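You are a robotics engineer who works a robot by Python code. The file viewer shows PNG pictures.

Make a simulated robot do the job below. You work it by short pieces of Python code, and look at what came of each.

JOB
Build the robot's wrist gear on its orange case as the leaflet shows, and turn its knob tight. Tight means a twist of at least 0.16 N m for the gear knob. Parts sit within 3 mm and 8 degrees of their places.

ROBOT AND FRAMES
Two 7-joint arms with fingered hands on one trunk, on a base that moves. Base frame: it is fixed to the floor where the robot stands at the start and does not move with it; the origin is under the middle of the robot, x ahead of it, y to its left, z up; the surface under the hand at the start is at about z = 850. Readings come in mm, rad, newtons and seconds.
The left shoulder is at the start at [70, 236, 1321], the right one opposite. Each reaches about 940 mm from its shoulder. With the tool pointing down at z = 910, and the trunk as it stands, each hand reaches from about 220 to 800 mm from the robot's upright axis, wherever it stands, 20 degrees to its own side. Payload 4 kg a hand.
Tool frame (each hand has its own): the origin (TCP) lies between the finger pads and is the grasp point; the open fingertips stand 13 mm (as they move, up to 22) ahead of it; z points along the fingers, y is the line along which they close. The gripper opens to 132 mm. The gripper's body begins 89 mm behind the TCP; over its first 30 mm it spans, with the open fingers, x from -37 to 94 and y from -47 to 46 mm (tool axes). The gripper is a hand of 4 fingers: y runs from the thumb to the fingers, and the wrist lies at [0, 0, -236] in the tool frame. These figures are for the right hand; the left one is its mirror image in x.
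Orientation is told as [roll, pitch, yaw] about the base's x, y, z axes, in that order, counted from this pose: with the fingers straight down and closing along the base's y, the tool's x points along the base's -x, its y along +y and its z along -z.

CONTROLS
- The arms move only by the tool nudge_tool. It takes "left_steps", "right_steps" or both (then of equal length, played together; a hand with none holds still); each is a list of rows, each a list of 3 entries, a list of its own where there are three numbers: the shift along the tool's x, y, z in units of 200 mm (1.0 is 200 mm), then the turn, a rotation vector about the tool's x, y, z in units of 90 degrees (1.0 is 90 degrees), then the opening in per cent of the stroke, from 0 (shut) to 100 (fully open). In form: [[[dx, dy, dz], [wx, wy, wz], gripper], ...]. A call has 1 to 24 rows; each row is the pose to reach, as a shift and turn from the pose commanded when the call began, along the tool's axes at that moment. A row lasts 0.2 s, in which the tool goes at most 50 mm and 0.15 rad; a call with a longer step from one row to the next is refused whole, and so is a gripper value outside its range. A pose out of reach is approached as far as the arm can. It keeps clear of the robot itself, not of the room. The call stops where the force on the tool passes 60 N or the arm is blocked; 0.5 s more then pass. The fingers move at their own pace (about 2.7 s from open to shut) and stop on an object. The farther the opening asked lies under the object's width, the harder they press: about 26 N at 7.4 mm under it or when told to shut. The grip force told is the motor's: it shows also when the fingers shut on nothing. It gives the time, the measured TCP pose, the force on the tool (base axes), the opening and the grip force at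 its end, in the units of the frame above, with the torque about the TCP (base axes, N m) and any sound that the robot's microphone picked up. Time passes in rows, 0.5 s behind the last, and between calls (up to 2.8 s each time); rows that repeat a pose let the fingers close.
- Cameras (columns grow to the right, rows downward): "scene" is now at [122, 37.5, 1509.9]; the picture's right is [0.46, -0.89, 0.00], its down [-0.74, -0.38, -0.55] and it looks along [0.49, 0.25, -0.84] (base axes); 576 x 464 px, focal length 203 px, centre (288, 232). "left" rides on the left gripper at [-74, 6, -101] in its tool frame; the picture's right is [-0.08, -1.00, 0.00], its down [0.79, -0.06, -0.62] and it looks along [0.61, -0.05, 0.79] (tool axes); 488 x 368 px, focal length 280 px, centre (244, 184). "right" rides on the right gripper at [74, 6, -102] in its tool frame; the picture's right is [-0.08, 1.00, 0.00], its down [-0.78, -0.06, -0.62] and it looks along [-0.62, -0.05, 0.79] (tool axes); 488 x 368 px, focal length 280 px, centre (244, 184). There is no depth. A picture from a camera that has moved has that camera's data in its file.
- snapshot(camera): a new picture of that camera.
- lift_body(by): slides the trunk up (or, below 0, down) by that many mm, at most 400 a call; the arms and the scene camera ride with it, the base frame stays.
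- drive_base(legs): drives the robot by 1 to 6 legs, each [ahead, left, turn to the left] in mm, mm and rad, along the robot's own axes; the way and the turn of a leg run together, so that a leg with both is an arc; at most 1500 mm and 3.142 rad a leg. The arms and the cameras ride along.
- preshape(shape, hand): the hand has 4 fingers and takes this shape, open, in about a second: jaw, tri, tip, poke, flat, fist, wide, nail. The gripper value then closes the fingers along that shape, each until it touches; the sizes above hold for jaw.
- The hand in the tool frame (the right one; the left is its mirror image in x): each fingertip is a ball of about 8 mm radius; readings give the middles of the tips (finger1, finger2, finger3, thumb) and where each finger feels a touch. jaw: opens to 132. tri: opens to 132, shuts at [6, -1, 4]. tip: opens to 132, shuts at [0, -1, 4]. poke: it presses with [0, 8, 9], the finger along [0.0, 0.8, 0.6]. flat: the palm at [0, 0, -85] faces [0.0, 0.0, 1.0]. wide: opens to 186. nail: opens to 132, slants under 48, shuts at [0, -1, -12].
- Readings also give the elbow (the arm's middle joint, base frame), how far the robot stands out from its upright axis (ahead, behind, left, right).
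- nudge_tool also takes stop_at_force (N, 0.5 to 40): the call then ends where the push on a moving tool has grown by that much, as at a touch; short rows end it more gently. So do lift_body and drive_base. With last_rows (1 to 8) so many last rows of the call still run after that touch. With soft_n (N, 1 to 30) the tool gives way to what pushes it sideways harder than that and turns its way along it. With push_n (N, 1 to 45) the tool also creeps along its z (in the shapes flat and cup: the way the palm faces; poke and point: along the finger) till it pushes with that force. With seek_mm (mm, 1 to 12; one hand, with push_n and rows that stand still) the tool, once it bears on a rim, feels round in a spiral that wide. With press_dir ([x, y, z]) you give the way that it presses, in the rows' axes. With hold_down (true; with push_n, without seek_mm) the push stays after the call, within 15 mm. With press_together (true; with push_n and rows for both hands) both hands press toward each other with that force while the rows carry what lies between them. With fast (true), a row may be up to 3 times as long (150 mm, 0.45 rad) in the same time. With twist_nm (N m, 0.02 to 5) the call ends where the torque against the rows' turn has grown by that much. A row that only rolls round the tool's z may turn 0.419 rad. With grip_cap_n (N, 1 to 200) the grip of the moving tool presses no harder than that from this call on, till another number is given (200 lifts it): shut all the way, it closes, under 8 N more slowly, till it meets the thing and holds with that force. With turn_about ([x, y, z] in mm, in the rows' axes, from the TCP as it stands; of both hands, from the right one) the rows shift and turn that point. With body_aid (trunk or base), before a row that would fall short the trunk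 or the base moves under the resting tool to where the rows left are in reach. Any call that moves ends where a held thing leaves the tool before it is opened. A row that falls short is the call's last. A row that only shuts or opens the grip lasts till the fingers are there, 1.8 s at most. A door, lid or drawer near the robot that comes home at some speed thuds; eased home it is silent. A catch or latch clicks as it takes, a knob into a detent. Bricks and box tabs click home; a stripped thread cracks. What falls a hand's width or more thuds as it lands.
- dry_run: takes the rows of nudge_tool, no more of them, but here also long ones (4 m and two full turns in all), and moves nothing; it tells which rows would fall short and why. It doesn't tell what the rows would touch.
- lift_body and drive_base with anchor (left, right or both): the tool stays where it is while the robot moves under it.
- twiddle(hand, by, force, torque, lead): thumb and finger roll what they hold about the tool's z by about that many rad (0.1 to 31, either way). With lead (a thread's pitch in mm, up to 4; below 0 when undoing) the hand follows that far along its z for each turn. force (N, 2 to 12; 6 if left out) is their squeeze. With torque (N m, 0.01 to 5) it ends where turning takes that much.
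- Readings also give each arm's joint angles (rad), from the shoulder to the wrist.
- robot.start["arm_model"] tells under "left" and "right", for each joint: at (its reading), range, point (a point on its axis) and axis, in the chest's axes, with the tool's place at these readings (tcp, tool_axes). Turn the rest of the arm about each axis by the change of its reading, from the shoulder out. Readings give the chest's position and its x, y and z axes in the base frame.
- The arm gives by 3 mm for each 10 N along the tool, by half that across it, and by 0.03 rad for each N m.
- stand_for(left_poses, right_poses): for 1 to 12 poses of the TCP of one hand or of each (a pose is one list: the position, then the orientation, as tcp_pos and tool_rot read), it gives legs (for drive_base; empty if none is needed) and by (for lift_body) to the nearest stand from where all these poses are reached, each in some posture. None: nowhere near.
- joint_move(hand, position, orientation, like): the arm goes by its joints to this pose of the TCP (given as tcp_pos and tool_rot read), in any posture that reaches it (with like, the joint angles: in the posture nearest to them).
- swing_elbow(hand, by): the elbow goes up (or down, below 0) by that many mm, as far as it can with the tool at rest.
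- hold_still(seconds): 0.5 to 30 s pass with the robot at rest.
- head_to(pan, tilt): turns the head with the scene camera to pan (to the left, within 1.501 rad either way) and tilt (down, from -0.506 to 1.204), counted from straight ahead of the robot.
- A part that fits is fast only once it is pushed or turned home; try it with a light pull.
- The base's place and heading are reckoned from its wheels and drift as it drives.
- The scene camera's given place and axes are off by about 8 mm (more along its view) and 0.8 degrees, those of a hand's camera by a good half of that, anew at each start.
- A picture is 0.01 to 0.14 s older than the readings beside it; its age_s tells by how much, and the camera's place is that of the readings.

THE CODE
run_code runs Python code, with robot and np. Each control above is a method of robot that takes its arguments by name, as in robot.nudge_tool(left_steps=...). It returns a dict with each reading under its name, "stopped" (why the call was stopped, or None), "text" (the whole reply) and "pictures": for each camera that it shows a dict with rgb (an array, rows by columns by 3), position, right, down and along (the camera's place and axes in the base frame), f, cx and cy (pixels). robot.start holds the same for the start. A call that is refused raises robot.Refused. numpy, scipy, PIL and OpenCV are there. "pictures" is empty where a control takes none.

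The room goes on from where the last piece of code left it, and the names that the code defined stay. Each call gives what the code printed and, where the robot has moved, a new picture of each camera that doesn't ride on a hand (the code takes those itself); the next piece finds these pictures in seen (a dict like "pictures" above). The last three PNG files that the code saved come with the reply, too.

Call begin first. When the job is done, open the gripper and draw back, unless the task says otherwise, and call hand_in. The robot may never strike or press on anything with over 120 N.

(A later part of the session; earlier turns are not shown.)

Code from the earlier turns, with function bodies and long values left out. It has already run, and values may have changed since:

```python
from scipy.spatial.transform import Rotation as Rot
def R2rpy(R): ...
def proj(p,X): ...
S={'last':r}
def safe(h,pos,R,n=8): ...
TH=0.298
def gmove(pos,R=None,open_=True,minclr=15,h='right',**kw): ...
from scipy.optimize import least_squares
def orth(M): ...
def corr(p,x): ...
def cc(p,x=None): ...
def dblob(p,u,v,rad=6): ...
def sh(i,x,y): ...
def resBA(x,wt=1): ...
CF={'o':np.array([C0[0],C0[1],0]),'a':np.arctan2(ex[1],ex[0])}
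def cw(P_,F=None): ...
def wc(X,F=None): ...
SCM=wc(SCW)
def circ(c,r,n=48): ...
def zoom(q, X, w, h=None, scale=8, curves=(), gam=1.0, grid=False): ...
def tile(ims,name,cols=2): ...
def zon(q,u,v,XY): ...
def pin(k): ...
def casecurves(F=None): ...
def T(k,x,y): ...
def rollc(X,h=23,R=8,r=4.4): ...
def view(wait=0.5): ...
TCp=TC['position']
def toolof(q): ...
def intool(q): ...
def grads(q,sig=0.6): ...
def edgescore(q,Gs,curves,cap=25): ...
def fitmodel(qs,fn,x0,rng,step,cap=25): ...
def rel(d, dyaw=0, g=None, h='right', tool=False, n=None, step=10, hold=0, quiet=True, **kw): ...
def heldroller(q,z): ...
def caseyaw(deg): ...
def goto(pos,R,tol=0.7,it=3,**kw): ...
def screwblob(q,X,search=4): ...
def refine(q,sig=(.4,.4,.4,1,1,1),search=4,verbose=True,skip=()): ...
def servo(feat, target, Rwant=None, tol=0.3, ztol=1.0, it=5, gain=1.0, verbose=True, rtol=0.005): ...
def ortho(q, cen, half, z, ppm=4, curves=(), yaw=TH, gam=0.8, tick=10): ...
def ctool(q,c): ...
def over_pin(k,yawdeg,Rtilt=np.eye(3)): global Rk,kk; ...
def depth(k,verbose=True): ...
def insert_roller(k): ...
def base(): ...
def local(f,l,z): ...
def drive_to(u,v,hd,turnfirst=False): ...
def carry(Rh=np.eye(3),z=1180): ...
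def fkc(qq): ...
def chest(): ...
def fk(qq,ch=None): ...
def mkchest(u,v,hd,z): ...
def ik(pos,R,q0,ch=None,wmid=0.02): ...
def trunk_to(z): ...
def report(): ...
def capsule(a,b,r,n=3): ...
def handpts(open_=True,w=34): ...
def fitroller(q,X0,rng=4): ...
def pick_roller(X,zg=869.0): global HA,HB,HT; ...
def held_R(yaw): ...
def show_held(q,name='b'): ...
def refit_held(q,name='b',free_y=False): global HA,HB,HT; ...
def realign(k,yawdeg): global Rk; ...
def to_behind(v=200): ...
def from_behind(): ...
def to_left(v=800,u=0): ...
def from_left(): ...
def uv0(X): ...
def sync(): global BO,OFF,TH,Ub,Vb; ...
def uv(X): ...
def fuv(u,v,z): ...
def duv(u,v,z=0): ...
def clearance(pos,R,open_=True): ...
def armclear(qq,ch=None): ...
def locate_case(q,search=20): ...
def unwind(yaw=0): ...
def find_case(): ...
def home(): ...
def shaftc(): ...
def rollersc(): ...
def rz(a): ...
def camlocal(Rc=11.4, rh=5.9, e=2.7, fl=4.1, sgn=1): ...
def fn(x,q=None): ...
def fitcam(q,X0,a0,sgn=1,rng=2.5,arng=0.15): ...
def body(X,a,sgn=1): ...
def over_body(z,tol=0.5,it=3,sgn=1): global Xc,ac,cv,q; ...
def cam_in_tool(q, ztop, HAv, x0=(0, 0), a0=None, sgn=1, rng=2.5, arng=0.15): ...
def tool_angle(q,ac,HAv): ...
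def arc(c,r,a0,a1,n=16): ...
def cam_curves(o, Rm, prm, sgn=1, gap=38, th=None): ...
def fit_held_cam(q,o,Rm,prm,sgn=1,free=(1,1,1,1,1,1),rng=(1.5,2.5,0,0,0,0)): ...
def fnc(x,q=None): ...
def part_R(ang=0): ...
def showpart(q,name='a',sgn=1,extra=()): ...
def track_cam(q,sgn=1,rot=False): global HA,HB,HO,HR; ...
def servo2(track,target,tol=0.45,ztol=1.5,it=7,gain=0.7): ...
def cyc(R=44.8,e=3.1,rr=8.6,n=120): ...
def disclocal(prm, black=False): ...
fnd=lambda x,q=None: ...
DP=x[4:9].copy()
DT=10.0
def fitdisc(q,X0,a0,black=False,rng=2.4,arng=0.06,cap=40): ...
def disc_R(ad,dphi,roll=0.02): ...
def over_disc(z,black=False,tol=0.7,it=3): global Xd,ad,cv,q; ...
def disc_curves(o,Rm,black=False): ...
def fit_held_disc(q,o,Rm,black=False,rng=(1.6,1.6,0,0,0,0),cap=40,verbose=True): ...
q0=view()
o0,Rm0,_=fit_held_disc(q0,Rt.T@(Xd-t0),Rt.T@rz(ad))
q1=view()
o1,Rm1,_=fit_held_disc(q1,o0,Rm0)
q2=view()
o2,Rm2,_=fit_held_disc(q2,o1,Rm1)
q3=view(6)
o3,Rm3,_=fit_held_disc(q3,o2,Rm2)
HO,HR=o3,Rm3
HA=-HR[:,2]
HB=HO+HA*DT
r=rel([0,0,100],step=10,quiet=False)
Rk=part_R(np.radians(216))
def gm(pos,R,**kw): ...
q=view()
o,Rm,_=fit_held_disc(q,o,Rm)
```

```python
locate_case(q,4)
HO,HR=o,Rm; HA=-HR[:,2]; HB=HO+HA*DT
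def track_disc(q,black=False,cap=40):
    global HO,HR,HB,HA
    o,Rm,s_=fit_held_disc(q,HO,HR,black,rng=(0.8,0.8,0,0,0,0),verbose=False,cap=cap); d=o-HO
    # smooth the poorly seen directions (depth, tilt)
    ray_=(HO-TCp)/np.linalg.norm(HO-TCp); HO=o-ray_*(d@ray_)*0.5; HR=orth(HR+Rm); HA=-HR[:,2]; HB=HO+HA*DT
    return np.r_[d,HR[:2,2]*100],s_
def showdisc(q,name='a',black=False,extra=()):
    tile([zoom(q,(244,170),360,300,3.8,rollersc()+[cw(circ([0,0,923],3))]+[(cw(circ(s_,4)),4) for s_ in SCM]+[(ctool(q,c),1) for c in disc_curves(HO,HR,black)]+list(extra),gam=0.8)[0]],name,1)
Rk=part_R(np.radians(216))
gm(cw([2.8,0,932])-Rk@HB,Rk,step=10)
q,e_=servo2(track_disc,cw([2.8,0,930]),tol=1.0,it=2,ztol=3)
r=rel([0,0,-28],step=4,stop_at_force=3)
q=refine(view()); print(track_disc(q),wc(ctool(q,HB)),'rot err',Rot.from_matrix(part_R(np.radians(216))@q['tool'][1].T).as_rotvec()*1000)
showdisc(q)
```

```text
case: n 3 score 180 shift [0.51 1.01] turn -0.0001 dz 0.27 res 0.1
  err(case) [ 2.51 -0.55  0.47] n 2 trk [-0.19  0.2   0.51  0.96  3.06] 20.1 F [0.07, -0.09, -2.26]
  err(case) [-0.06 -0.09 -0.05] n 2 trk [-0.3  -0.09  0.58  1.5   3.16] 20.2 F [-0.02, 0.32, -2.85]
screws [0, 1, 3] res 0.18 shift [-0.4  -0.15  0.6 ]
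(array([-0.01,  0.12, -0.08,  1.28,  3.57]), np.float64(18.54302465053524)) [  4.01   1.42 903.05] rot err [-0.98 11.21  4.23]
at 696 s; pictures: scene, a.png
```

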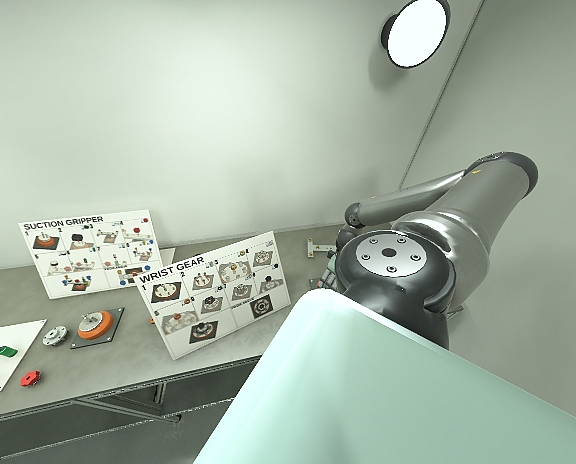

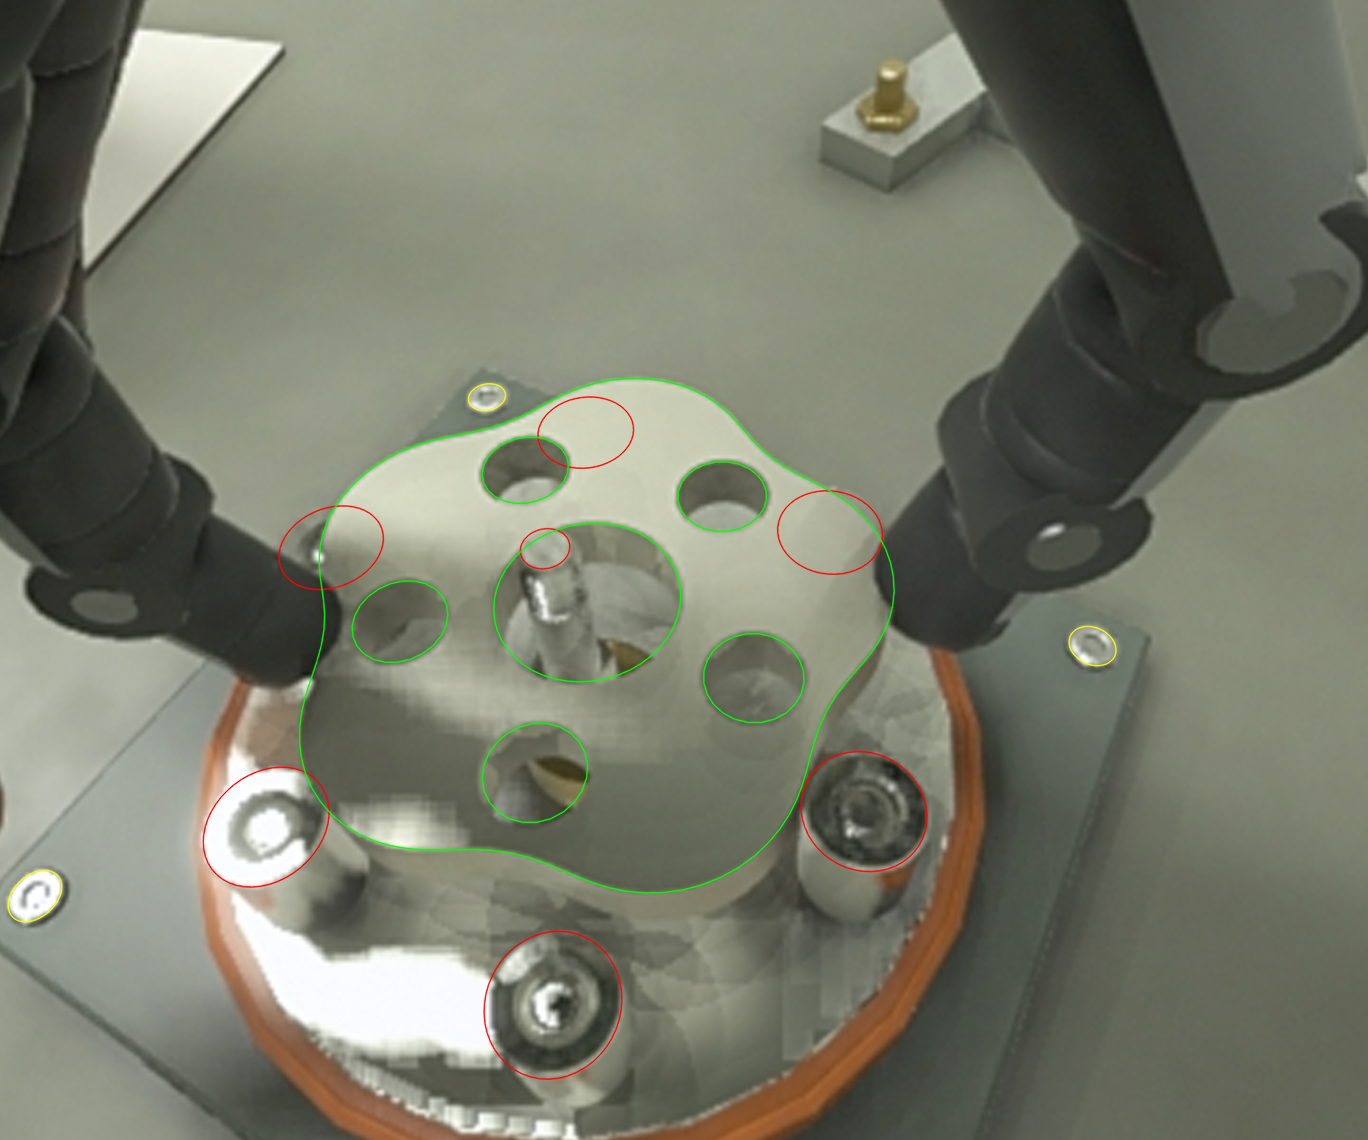

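```python
def fit_free(q,o,Rm,black=False,cap=40,use_out=True):
    qt=intool(q)
    def ps_(x): return o+x[:3],Rot.from_rotvec(x[3:6]/30).as_matrix()@Rm
    def fn(x,q=None):
        a,b=ps_(x); prm=DP+[x[6],0,x[7],0,x[8]]; return [c@b.T+a for c in disclocal(prm,black)[(0 if use_out else 1):]]
    x=np.zeros(9)
    for i in range(4): x,s_=fitmodel(qt,fn,x,[0]*9,[.8,.8,.8,.8,.8,.8,.3,.3,.3],cap=cap)
    a,b=ps_(x); print('o',a,'up',b[:,2]*100,'dr',x[6:],round(s_,1)); return a,b
for qq in (q0,q3,q):
    fit_free(qq,o3,Rm3); 
print(HO,HR[:,2]*100,q['tips'],S['last'].get('right_touch'))
im1=zoom(intool(q3),[0,0,4],260,180,2.7,disc_curves(o3,Rm3),gam=0.8)[0]; im2=zoom(intool(q),[0,0,4],260,180,2.7,disc_curves(o3,Rm3),gam=0.8)[0]
tile([zoom(intool(qq),[0,yy,4],70,60,10,disc_curves(o3,Rm3),gam=0.7)[0] for qq in (q3,q) for yy in (35,-35)],'a',2)
```

```text
o [0.18 2.95 3.61] up [  0.62   0.89 -99.99] dr [0.23 0.2  0.09] 32.9
o [-0.26  3.1   3.7 ] up [  0.42   2.59 -99.97] dr [0.22 0.27 0.07] 30.5
o [-0.57  3.19  4.29] up [  0.87   3.8  -99.92] dr [0.34 0.31 0.21] 20.3
[-0.93  3.22  4.8 ] [  1.28   3.57 -99.93] [[23.3, 77.2, 3.8], [-0.3, 42.4, 5.3], [-22.7, 76.3, 4.1], [-0.3, -42.8, 4.2]] [None, [-1.2, 36.3, 6.5], None, [-0.8, -35.7, 3.6]]
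at 696 s; pictures: a.png
```

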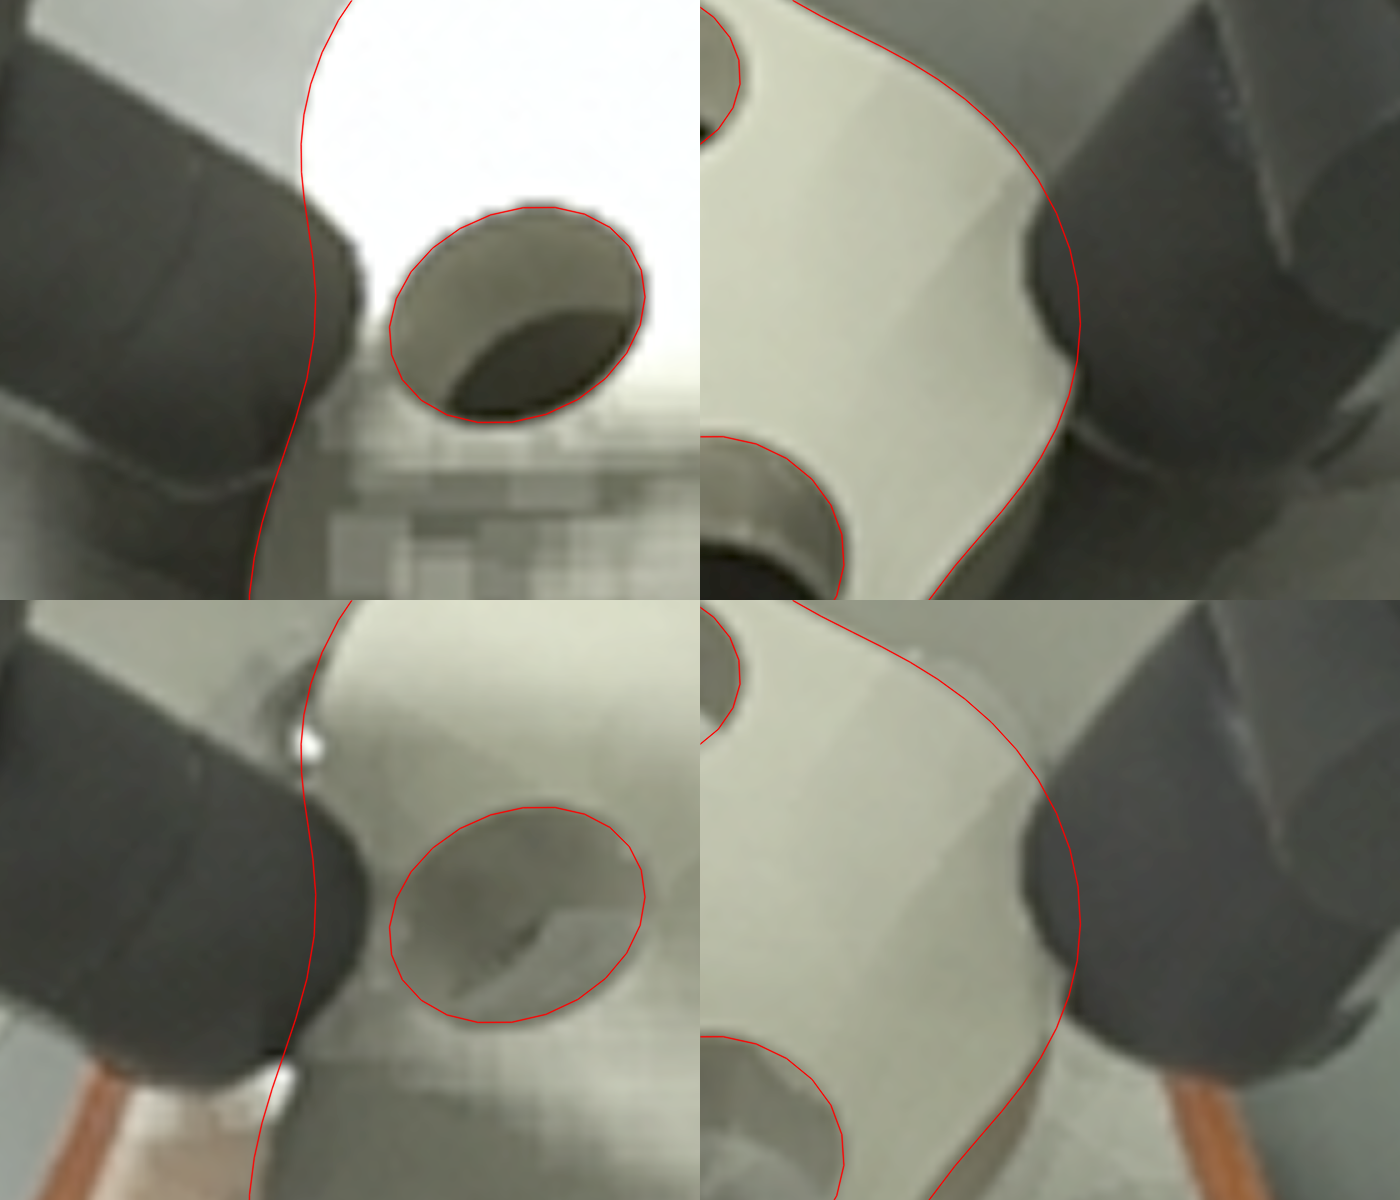

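```python
DP=DP+[0.23,0,0.23,0,0.08]
HO,HR=np.array([-0.3,3.13,3.8]),Rm3.copy(); HA=-HR[:,2]; HB=HO+HA*DT
def track_disc(q,black=False,cap=40):
    global HO,HR,HB,HA
    qt=intool(q); loc=disclocal(DP,black); o,Rm=HO.copy(),HR.copy()
    def ps_(x): return o+[x[0],x[1],0],Rm@rz(x[2]/30)
    def fn(x,q=None): a,b=ps_(x); return [c@b.T+a for c in loc]
    x,s_=fitmodel(qt,fn,np.zeros(3),[0.8,0.8,0],[.4]*3,cap=cap)
    HO,HR=ps_(x); HA=-HR[:,2]; HB=HO+HA*DT; return x,s_
q,e_=servo2(track_disc,cw([2.8,0,897.5]),tol=0.4,it=8,ztol=1.0)
print('rot err',Rot.from_matrix(part_R(np.radians(216))@q['tool'][1].T).as_rotvec()*1000)
showdisc(q)
```

```text
err(case) [-1.69 -0.82 -6.52] n 3 trk [ 0.02  0.01 -0.01] 18.9 F [0.1, -0.19, -2.25]
  err(case) [-1.18  0.05 -0.15] n 3 trk [-0.05 -0.01 -0.07] 19.6 F [0.02, -0.34, -2.46]
  err(case) [0.68 0.11 0.08] n 3 trk [ 0.06 -0.05  0.1 ] 19.3 F [-0.03, 0.12, -2.4]
  err(case) [0.7  0.07 0.1 ] n 3 trk [0. 0. 0.] 19.2 F [0.28, -0.48, -2.51]
  err(case) [-0.5  -0.13  0.39] n 3 trk [-0.03  0.04 -0.09] 19.4 F [-0.2, 0.37, -2.48]
  err(case) [-0.5  -0.14  0.41] n 3 trk [ 0.   -0.02 -0.  ] 19.3 F [0.08, -0.1, -2.31]
  err(case) [ 0.54  1.23 -0.24] n 2 trk [0.24 0.71 0.63] 6.0 F [0.16, -0.17, -1.27]
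  err(case) [-0.22  2.51 -0.43] n 2 trk [2.15 1.01 1.82] 8.8 F [-0.85, -0.42, -1.13]
  err(case) [ 0.19  1.28 -1.5 ] n 2 trk [ 0.26 -0.32  0.18] 8.8 F [-0.45, -1.95, -1.27]
rot err [ -0.14  -3.17 -87.5 ]
at 705 s; pictures: scene, a.png
```

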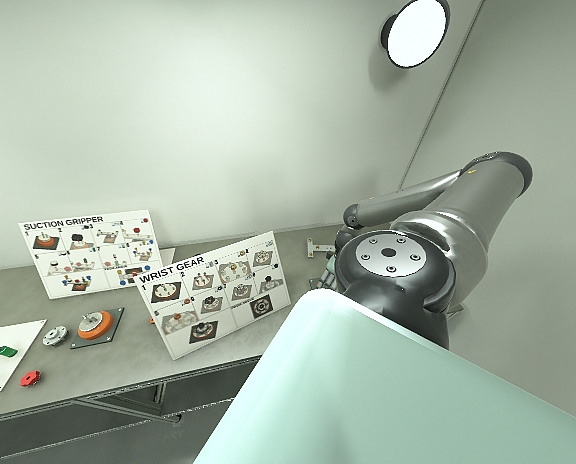

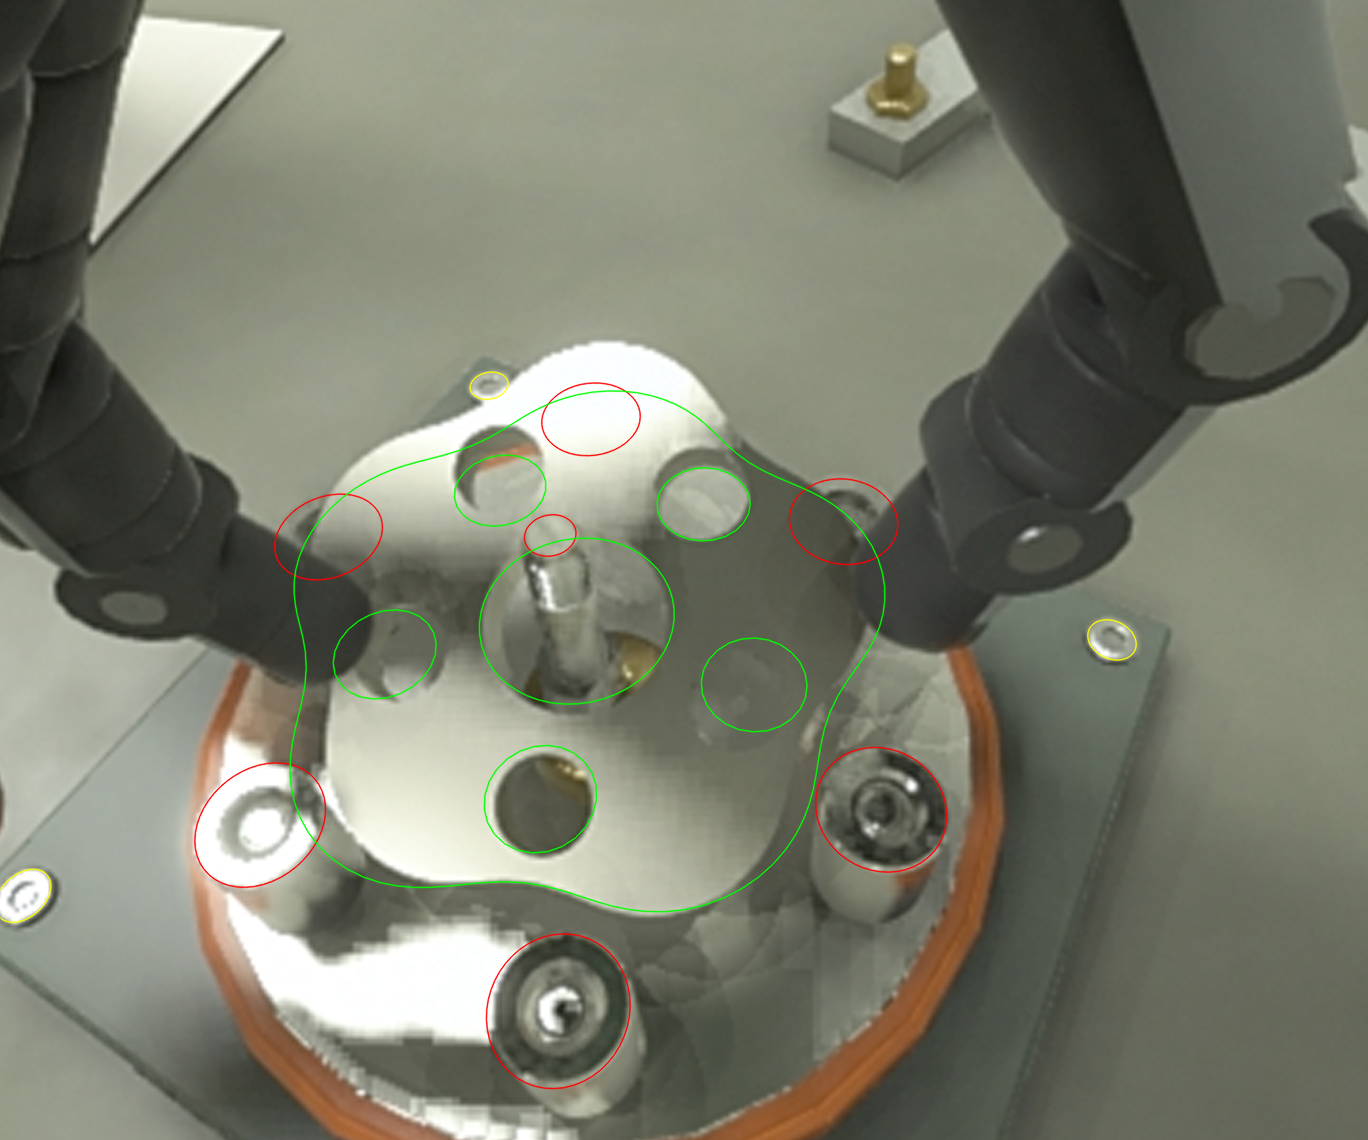

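```python
q=refine(view()); r=S['last']; print(r['right_mean force'],r['right_moment'],r['right_width'],r['right_gripper_force'],q['tips'],r.get('right_touch'))
def Zc(x,y): return 244+180-x/3.8,170+150-y/3.8
hp=[(392,648),(545,805),(745,693),(700,490),(499,468)]   # hole centres, starting at the fingers' valley
loc=np.array([[DP[1]*np.cos(k*2*np.pi/5),DP[1]*np.sin(k*2*np.pi/5),0] for k in range(5)])
qt=intool(q)
f=lambda x:(proj(qt,loc@(Rot.from_rotvec(x[3:]).as_matrix()@Rm3).T+x[:3])-np.array([Zc(*p_) for p_ in hp])).ravel()
so=least_squares(f,[0,3,8,0,-0.3,0]); print(so.x,so.fun)
o,Rm=so.x[:3],Rot.from_rotvec(so.x[3:]).as_matrix()@Rm3
o,Rm,s_=fit_held_disc(q,o,Rm,rng=(0,)*6)
Wc=wc(ctool(q,o)); Rc_=rz(CF['a']).T@q['tool'][1]@Rm; print('top centre (case)',Wc,'up',Rc_[:,2],'tilt',np.degrees(np.arccos(Rc_[2,2])),'ang',np.degrees(np.arctan2(Rc_[1,0],Rc_[0,0])))
out=disclocal(DP)[0]; bot=(out-[0,0,DT])@Rc_.T+Wc; print('lowest',bot[bot[:,2].argmin()],'highest',bot[bot[:,2].argmax()])
for k in range(6):
    for nm,E in (('bot',bot),('top',out@Rc_.T+Wc)):
        d=np.hypot(*(E[:,:2]-pin(k)[:2]).T)-8.05; i=d.argmin(); print(k,nm,d[i].round(1),E[i,2].round(1),end=' | ')
    print()
tile([zoom(q,ctool(q,o),220,200,6,rollersc()+[(ctool(q,c),1) for c in disc_curves(o,Rm)],gam=0.7)[0]],'a',1)
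```

```text
screws [1, 3] res 0.075 shift [-0.33  0.96 -0.44]
[-1.03, -2.34, -0.89] [0.01, 0.02, 0.05] 76.2 10.2 [[23.3, 77.2, 3.8], [-1.0, 38.1, 4.6], [-22.7, 76.3, 4.1], [0.1, -39.6, 3.6]] [None, [-5.0, 39.0, 13.9], None, [-2.0, -33.3, 5.7]]
[-0.27  4.87  7.55  0.01 -0.29 -0.07] [-0.03 -0.35  0.1   0.36  0.05  0.04 -0.45 -0.19  0.32  0.13]
d [-1.11  0.45  3.1   2.33 -4.2   1.5 ] 20.1 o [-1.38  5.31 10.65] up [ 41.45  11.26 -90.3 ]
top centre (case) [ -0.38   1.27 902.17] up [ 0.15 -0.39  0.91] tilt 24.737135433798617 ang -144.04743060277252
lowest [ 21.19 -20.52 878.19] highest [-13.62  38.92 909.54]
0 bot 4.4 884.2 | 0 top 3.6 894.7 | 
1 bot -2.5 901.2 | 1 top 0.9 910.8 | 
2 bot -3.7 909.1 | 2 top 0.3 918.2 | 
3 bot -3.8 897.8 | 3 top -2.4 907.8 | 
4 bot 3.2 881.4 | 4 top 0.6 891.2 | 
5 bot 9.8 878.3 | 5 top 5.7 887.4 |
at 705 s; pictures: scene, a.png
```

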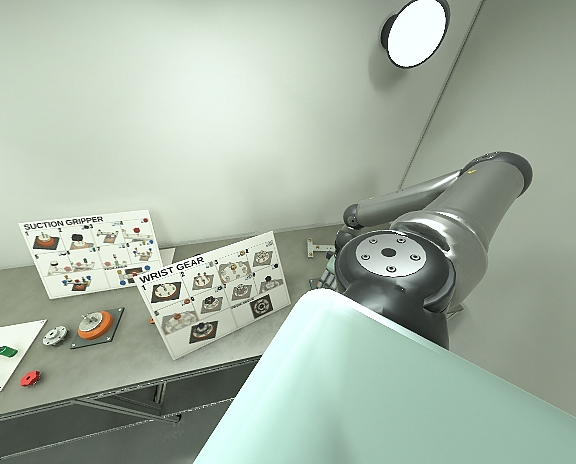

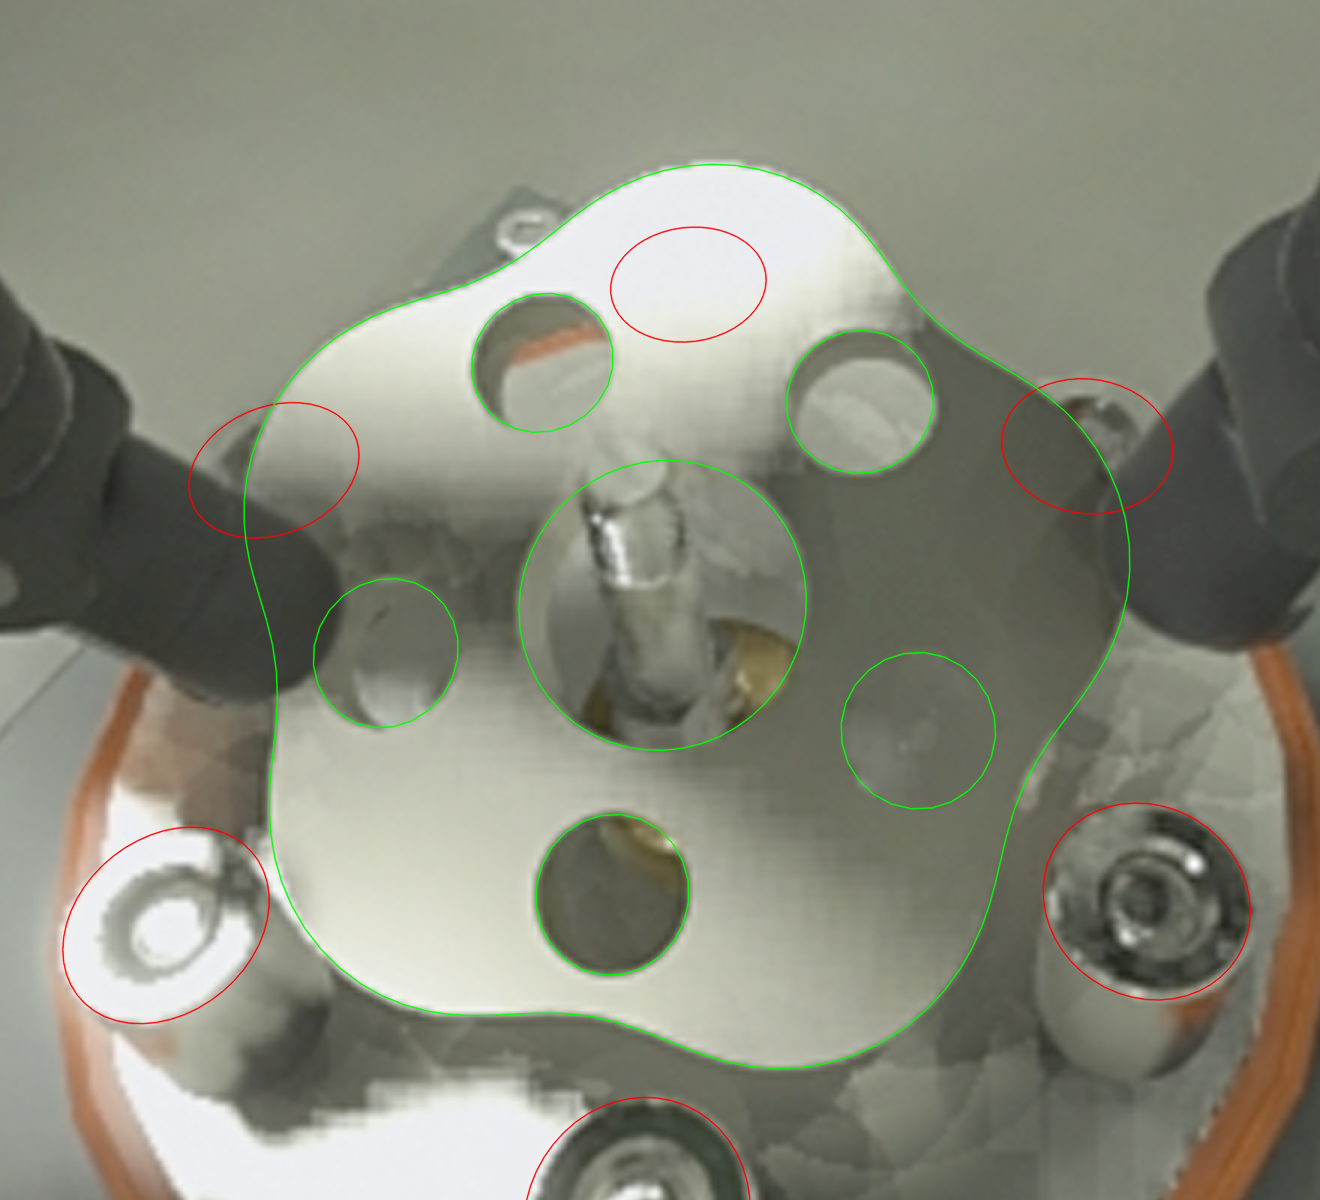

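```python
import inspect
q=refine(view())
o,Rm=fit_free(q,o,Rm)
t0,Rt=q['tool']
print('tool in case',wc(t0), 'rpy',R2rpy(rz(-CF['a'])@Rt))
print('disc centre case',wc(t0+Rt@o),'up',rz(-CF['a'])@Rt@Rm[:,2])
print({k:wc(t0+Rt@np.array(v)) for k,v in (q['tips'].items() if isinstance(q['tips'],dict) else enumerate(q['tips']))})
tile([zoom(q,(244,170),400,330,3.4,[],gam=0.8)[0]],'a',1)
tile([zoom(q,(244,170),400,330,3.4,rollersc()+[cw(circ([0,0,923],3))]+[(ctool(q,c),1) for c in disc_curves(o,Rm)],gam=0.8)[0]],'b',1)
print(S['last']['text'])
```

```text
screws [1, 3] res 0.075 shift [-0.33  0.96 -0.41]
o [-1.61  5.36 10.89] up [ 40.75  11.6  -90.58] dr [ 0.19  0.11 -0.08] 20.5
tool in case [  5.03   3.25 912.71] rpy [0.03 0.01 2.15]
disc centre case [ -0.55   1.43 901.97] up [ 0.15 -0.39  0.91]
{0: array([-46.69, -58.71, 911.24]), 1: array([-27.42, -16.95, 909.19]), 2: array([-71.24, -19.8 , 910.65]), 3: array([ 38.08,  24.86, 907.99])}
clock: 705.9
left_tcp_pos: [-434.5, 384.8, 1184.1]
left_tool_rot: [0.003, -0.002, 1.25]
left_contact_force: [-0.3, 0.6, 0.8]
left_mean force: [0.36, 0.3, -0.27]
left_moment: [-0.02, -0.02, 0.03]
left_width: 132.1
left_gripper_force: 0.1
left_shape: jaw
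left_fingertips: [[-23.2, 74.1, 5.2], [-0.6, 73.7, 4.7], [23.7, 74.7, 5.2], [0.0, -76.0, 3.4]]
left_joint angles: [0.827, 2.517, -1.056, 2.302, -1.169, 0.429, -2.911]
left_elbow: [-476.8, 110.9, 1576.7]
right_tcp_pos: [534.8, -135.6, 913.7]
right_tool_rot: [0.026, 0.006, 0.837]
right_contact_force: [-1.2, -3.3, -1.0]
right_mean force: [-1.16, -2.06, -1.39]
right_moment: [-0.03, 0.04, 0.03]
right_width: 76.2
right_gripper_force: 9.6
right_shape: tip
right_fingertips: [[23.3, 77.2, 3.8], [-1.0, 38.1, 4.6], [-22.7, 76.3, 4.1], [0.1, -39.6, 3.6]]
right_touch: [-, [-4.5, 39.6, 14.0], -, [-2.0, -33.3, 6.3]]
right_joint angles: [1.264, 1.976, -1.998, 2.073, -0.876, -0.182, 0.209]
right_elbow: [453.7, -333.8, 1406.6]
trunk travel left (down, up): [-868.0, 72.0]
robot x, y, heading: [-20.0, -23.0, 1.051]
stands out: [288.0, 288.0, 648.0, 631.0]
chest position: [-19.5, -21.2, 1385.7]
chest axes: [[0.4969, 0.8678, 0.0002], [-0.8678, 0.4969, 0.0005], [0.0003, -0.0004, 1.0]]
head pan, tilt: [-1.002, 0.75]
at 706 s; pictures: scene, a.png, b.png
```

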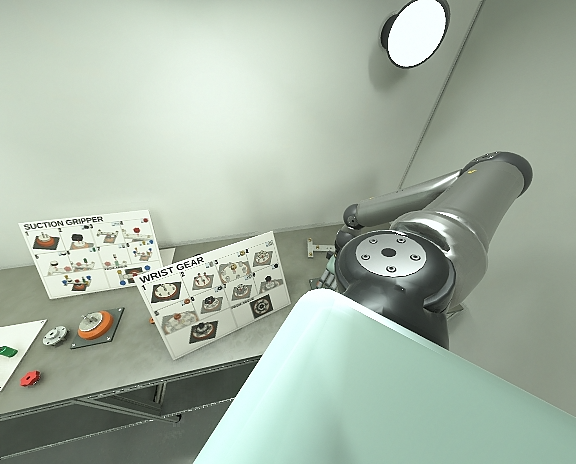

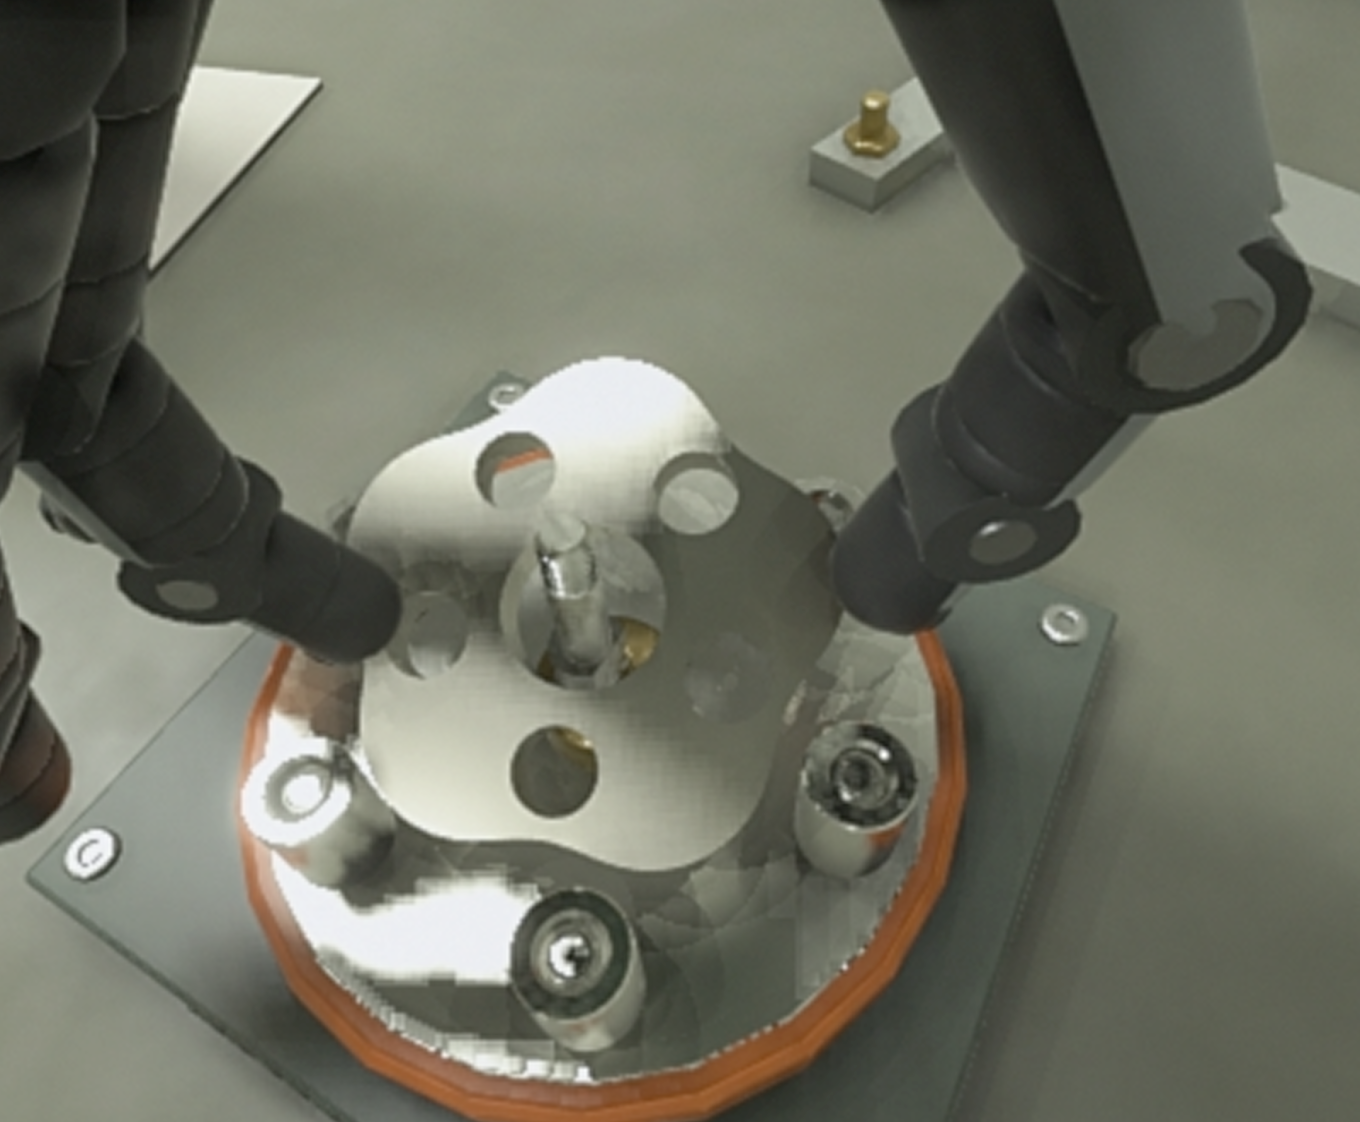

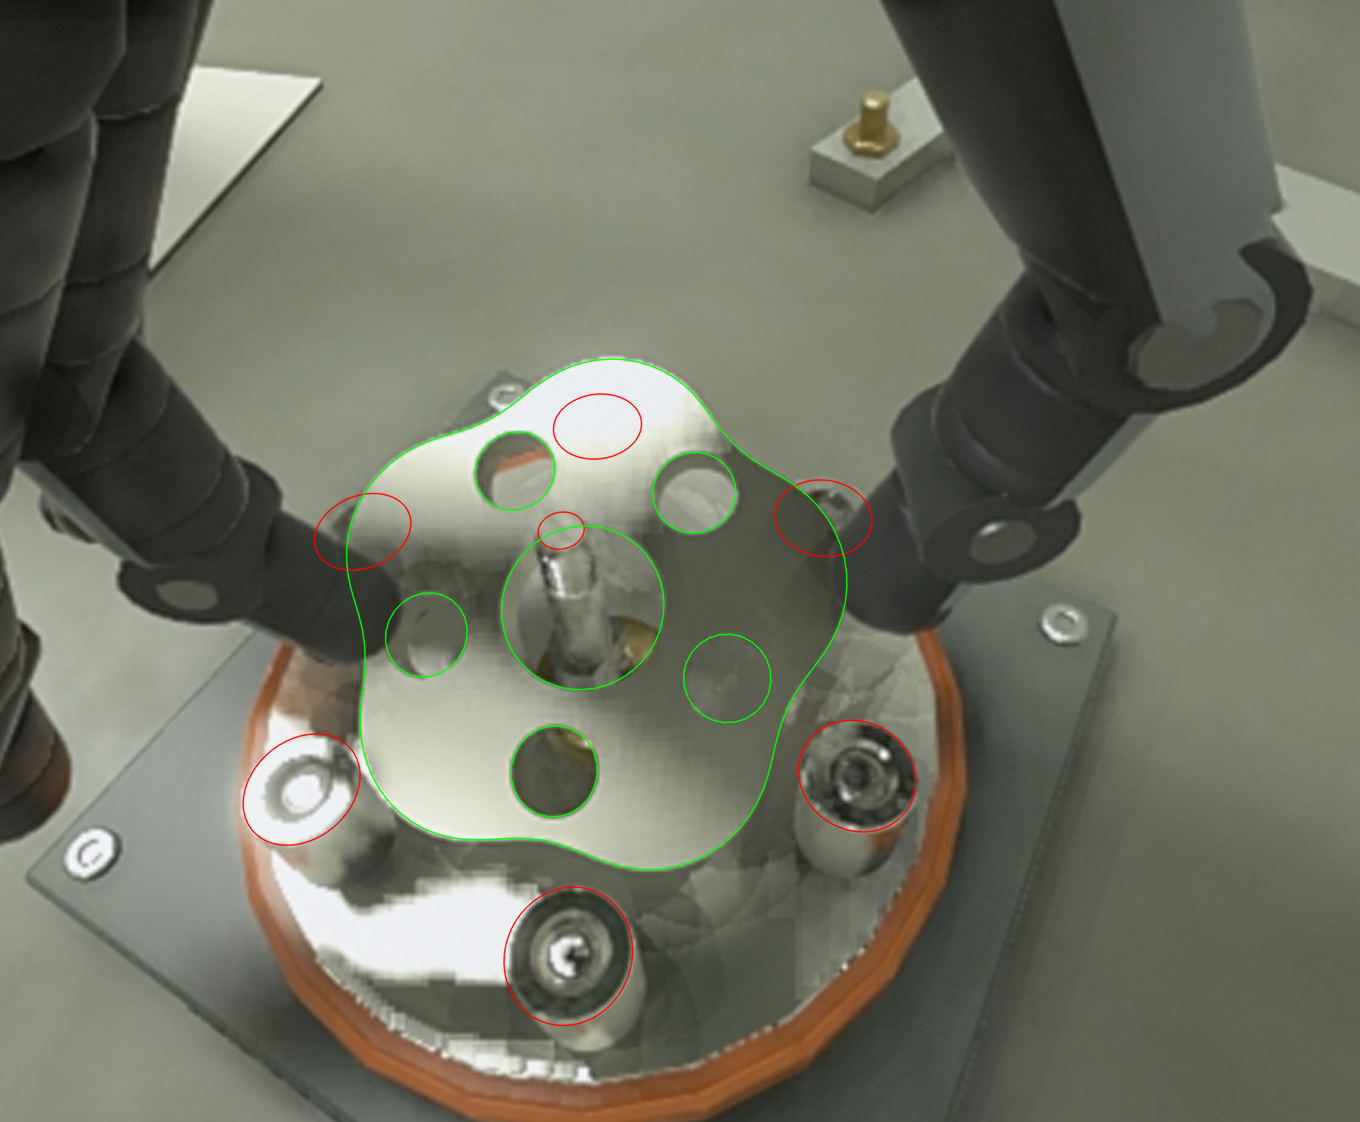

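```python
r=rel([0,0,0],g=66,hold=3,quiet=False)
q=refine(view())
tile([zoom(q,(244,170),400,330,3.4,[],gam=0.8)[0]],'a',1)
print(r['text'])
```

```text
right t 707.8 pos [536.6, -134.3, 912.5] rot [0.028, 0.004, 0.836] F [-0.5, -0.2, 0.5] M [-0.01, 0.02, -0.02] w 89.1 gf 0.0 stop None
   | right joints allow a turn about the tool's z of: [2.793, -3.316]
screws [0, 1, 3] res 0.18 shift [-0.97  0.55 -0.19]
clock: 707.8
left_tcp_pos: [-434.5, 385.2, 1183.9]
left_tool_rot: [0.003, -0.002, 1.248]
left_contact_force: [-0.7, 0.0, 0.7]
left_mean force: [-0.05, 0.09, 0.04]
left_moment: [0.05, 0.0, 0.02]
left_width: 132.1
left_gripper_force: 0.0
left_shape: jaw
left_fingertips: [[-23.2, 74.1, 5.2], [-0.6, 73.7, 4.7], [23.7, 74.7, 5.2], [0.0, -76.0, 3.4]]
left_joint angles: [0.827, 2.517, -1.056, 2.302, -1.169, 0.429, -2.911]
left_elbow: [-476.8, 110.9, 1576.7]
right_tcp_pos: [536.6, -134.3, 912.5]
right_tool_rot: [0.028, 0.004, 0.836]
right_contact_force: [-0.5, -0.2, 0.5]
right_mean force: [-0.06, -0.42, -0.1]
right_moment: [-0.01, 0.02, -0.02]
right_width: 89.1
right_gripper_force: 0.0
right_shape: tip
right_fingertips: [[23.1, 104.0, -11.5], [0.0, 50.6, 6.1], [-23.3, 102.2, -11.9], [0.4, -55.2, 4.5]]
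right_joint angles: [1.264, 1.972, -1.998, 2.07, -0.874, -0.182, 0.211]
right_elbow: [452.0, -335.5, 1408.2]
right joints allow a turn about the tool's z of: [2.793, -3.316]
trunk travel left (down, up): [-868.0, 72.0]
robot x, y, heading: [-20.0, -23.0, 1.051]
stands out: [288.0, 288.0, 648.0, 631.0]
chest position: [-19.4, -20.7, 1385.7]
chest axes: [[0.4969, 0.8678, -0.0002], [-0.8678, 0.4969, 0.0003], [0.0004, 0.0, 1.0]]
head pan, tilt: [-1.002, 0.75]
at 708 s; pictures: scene, a.png
```

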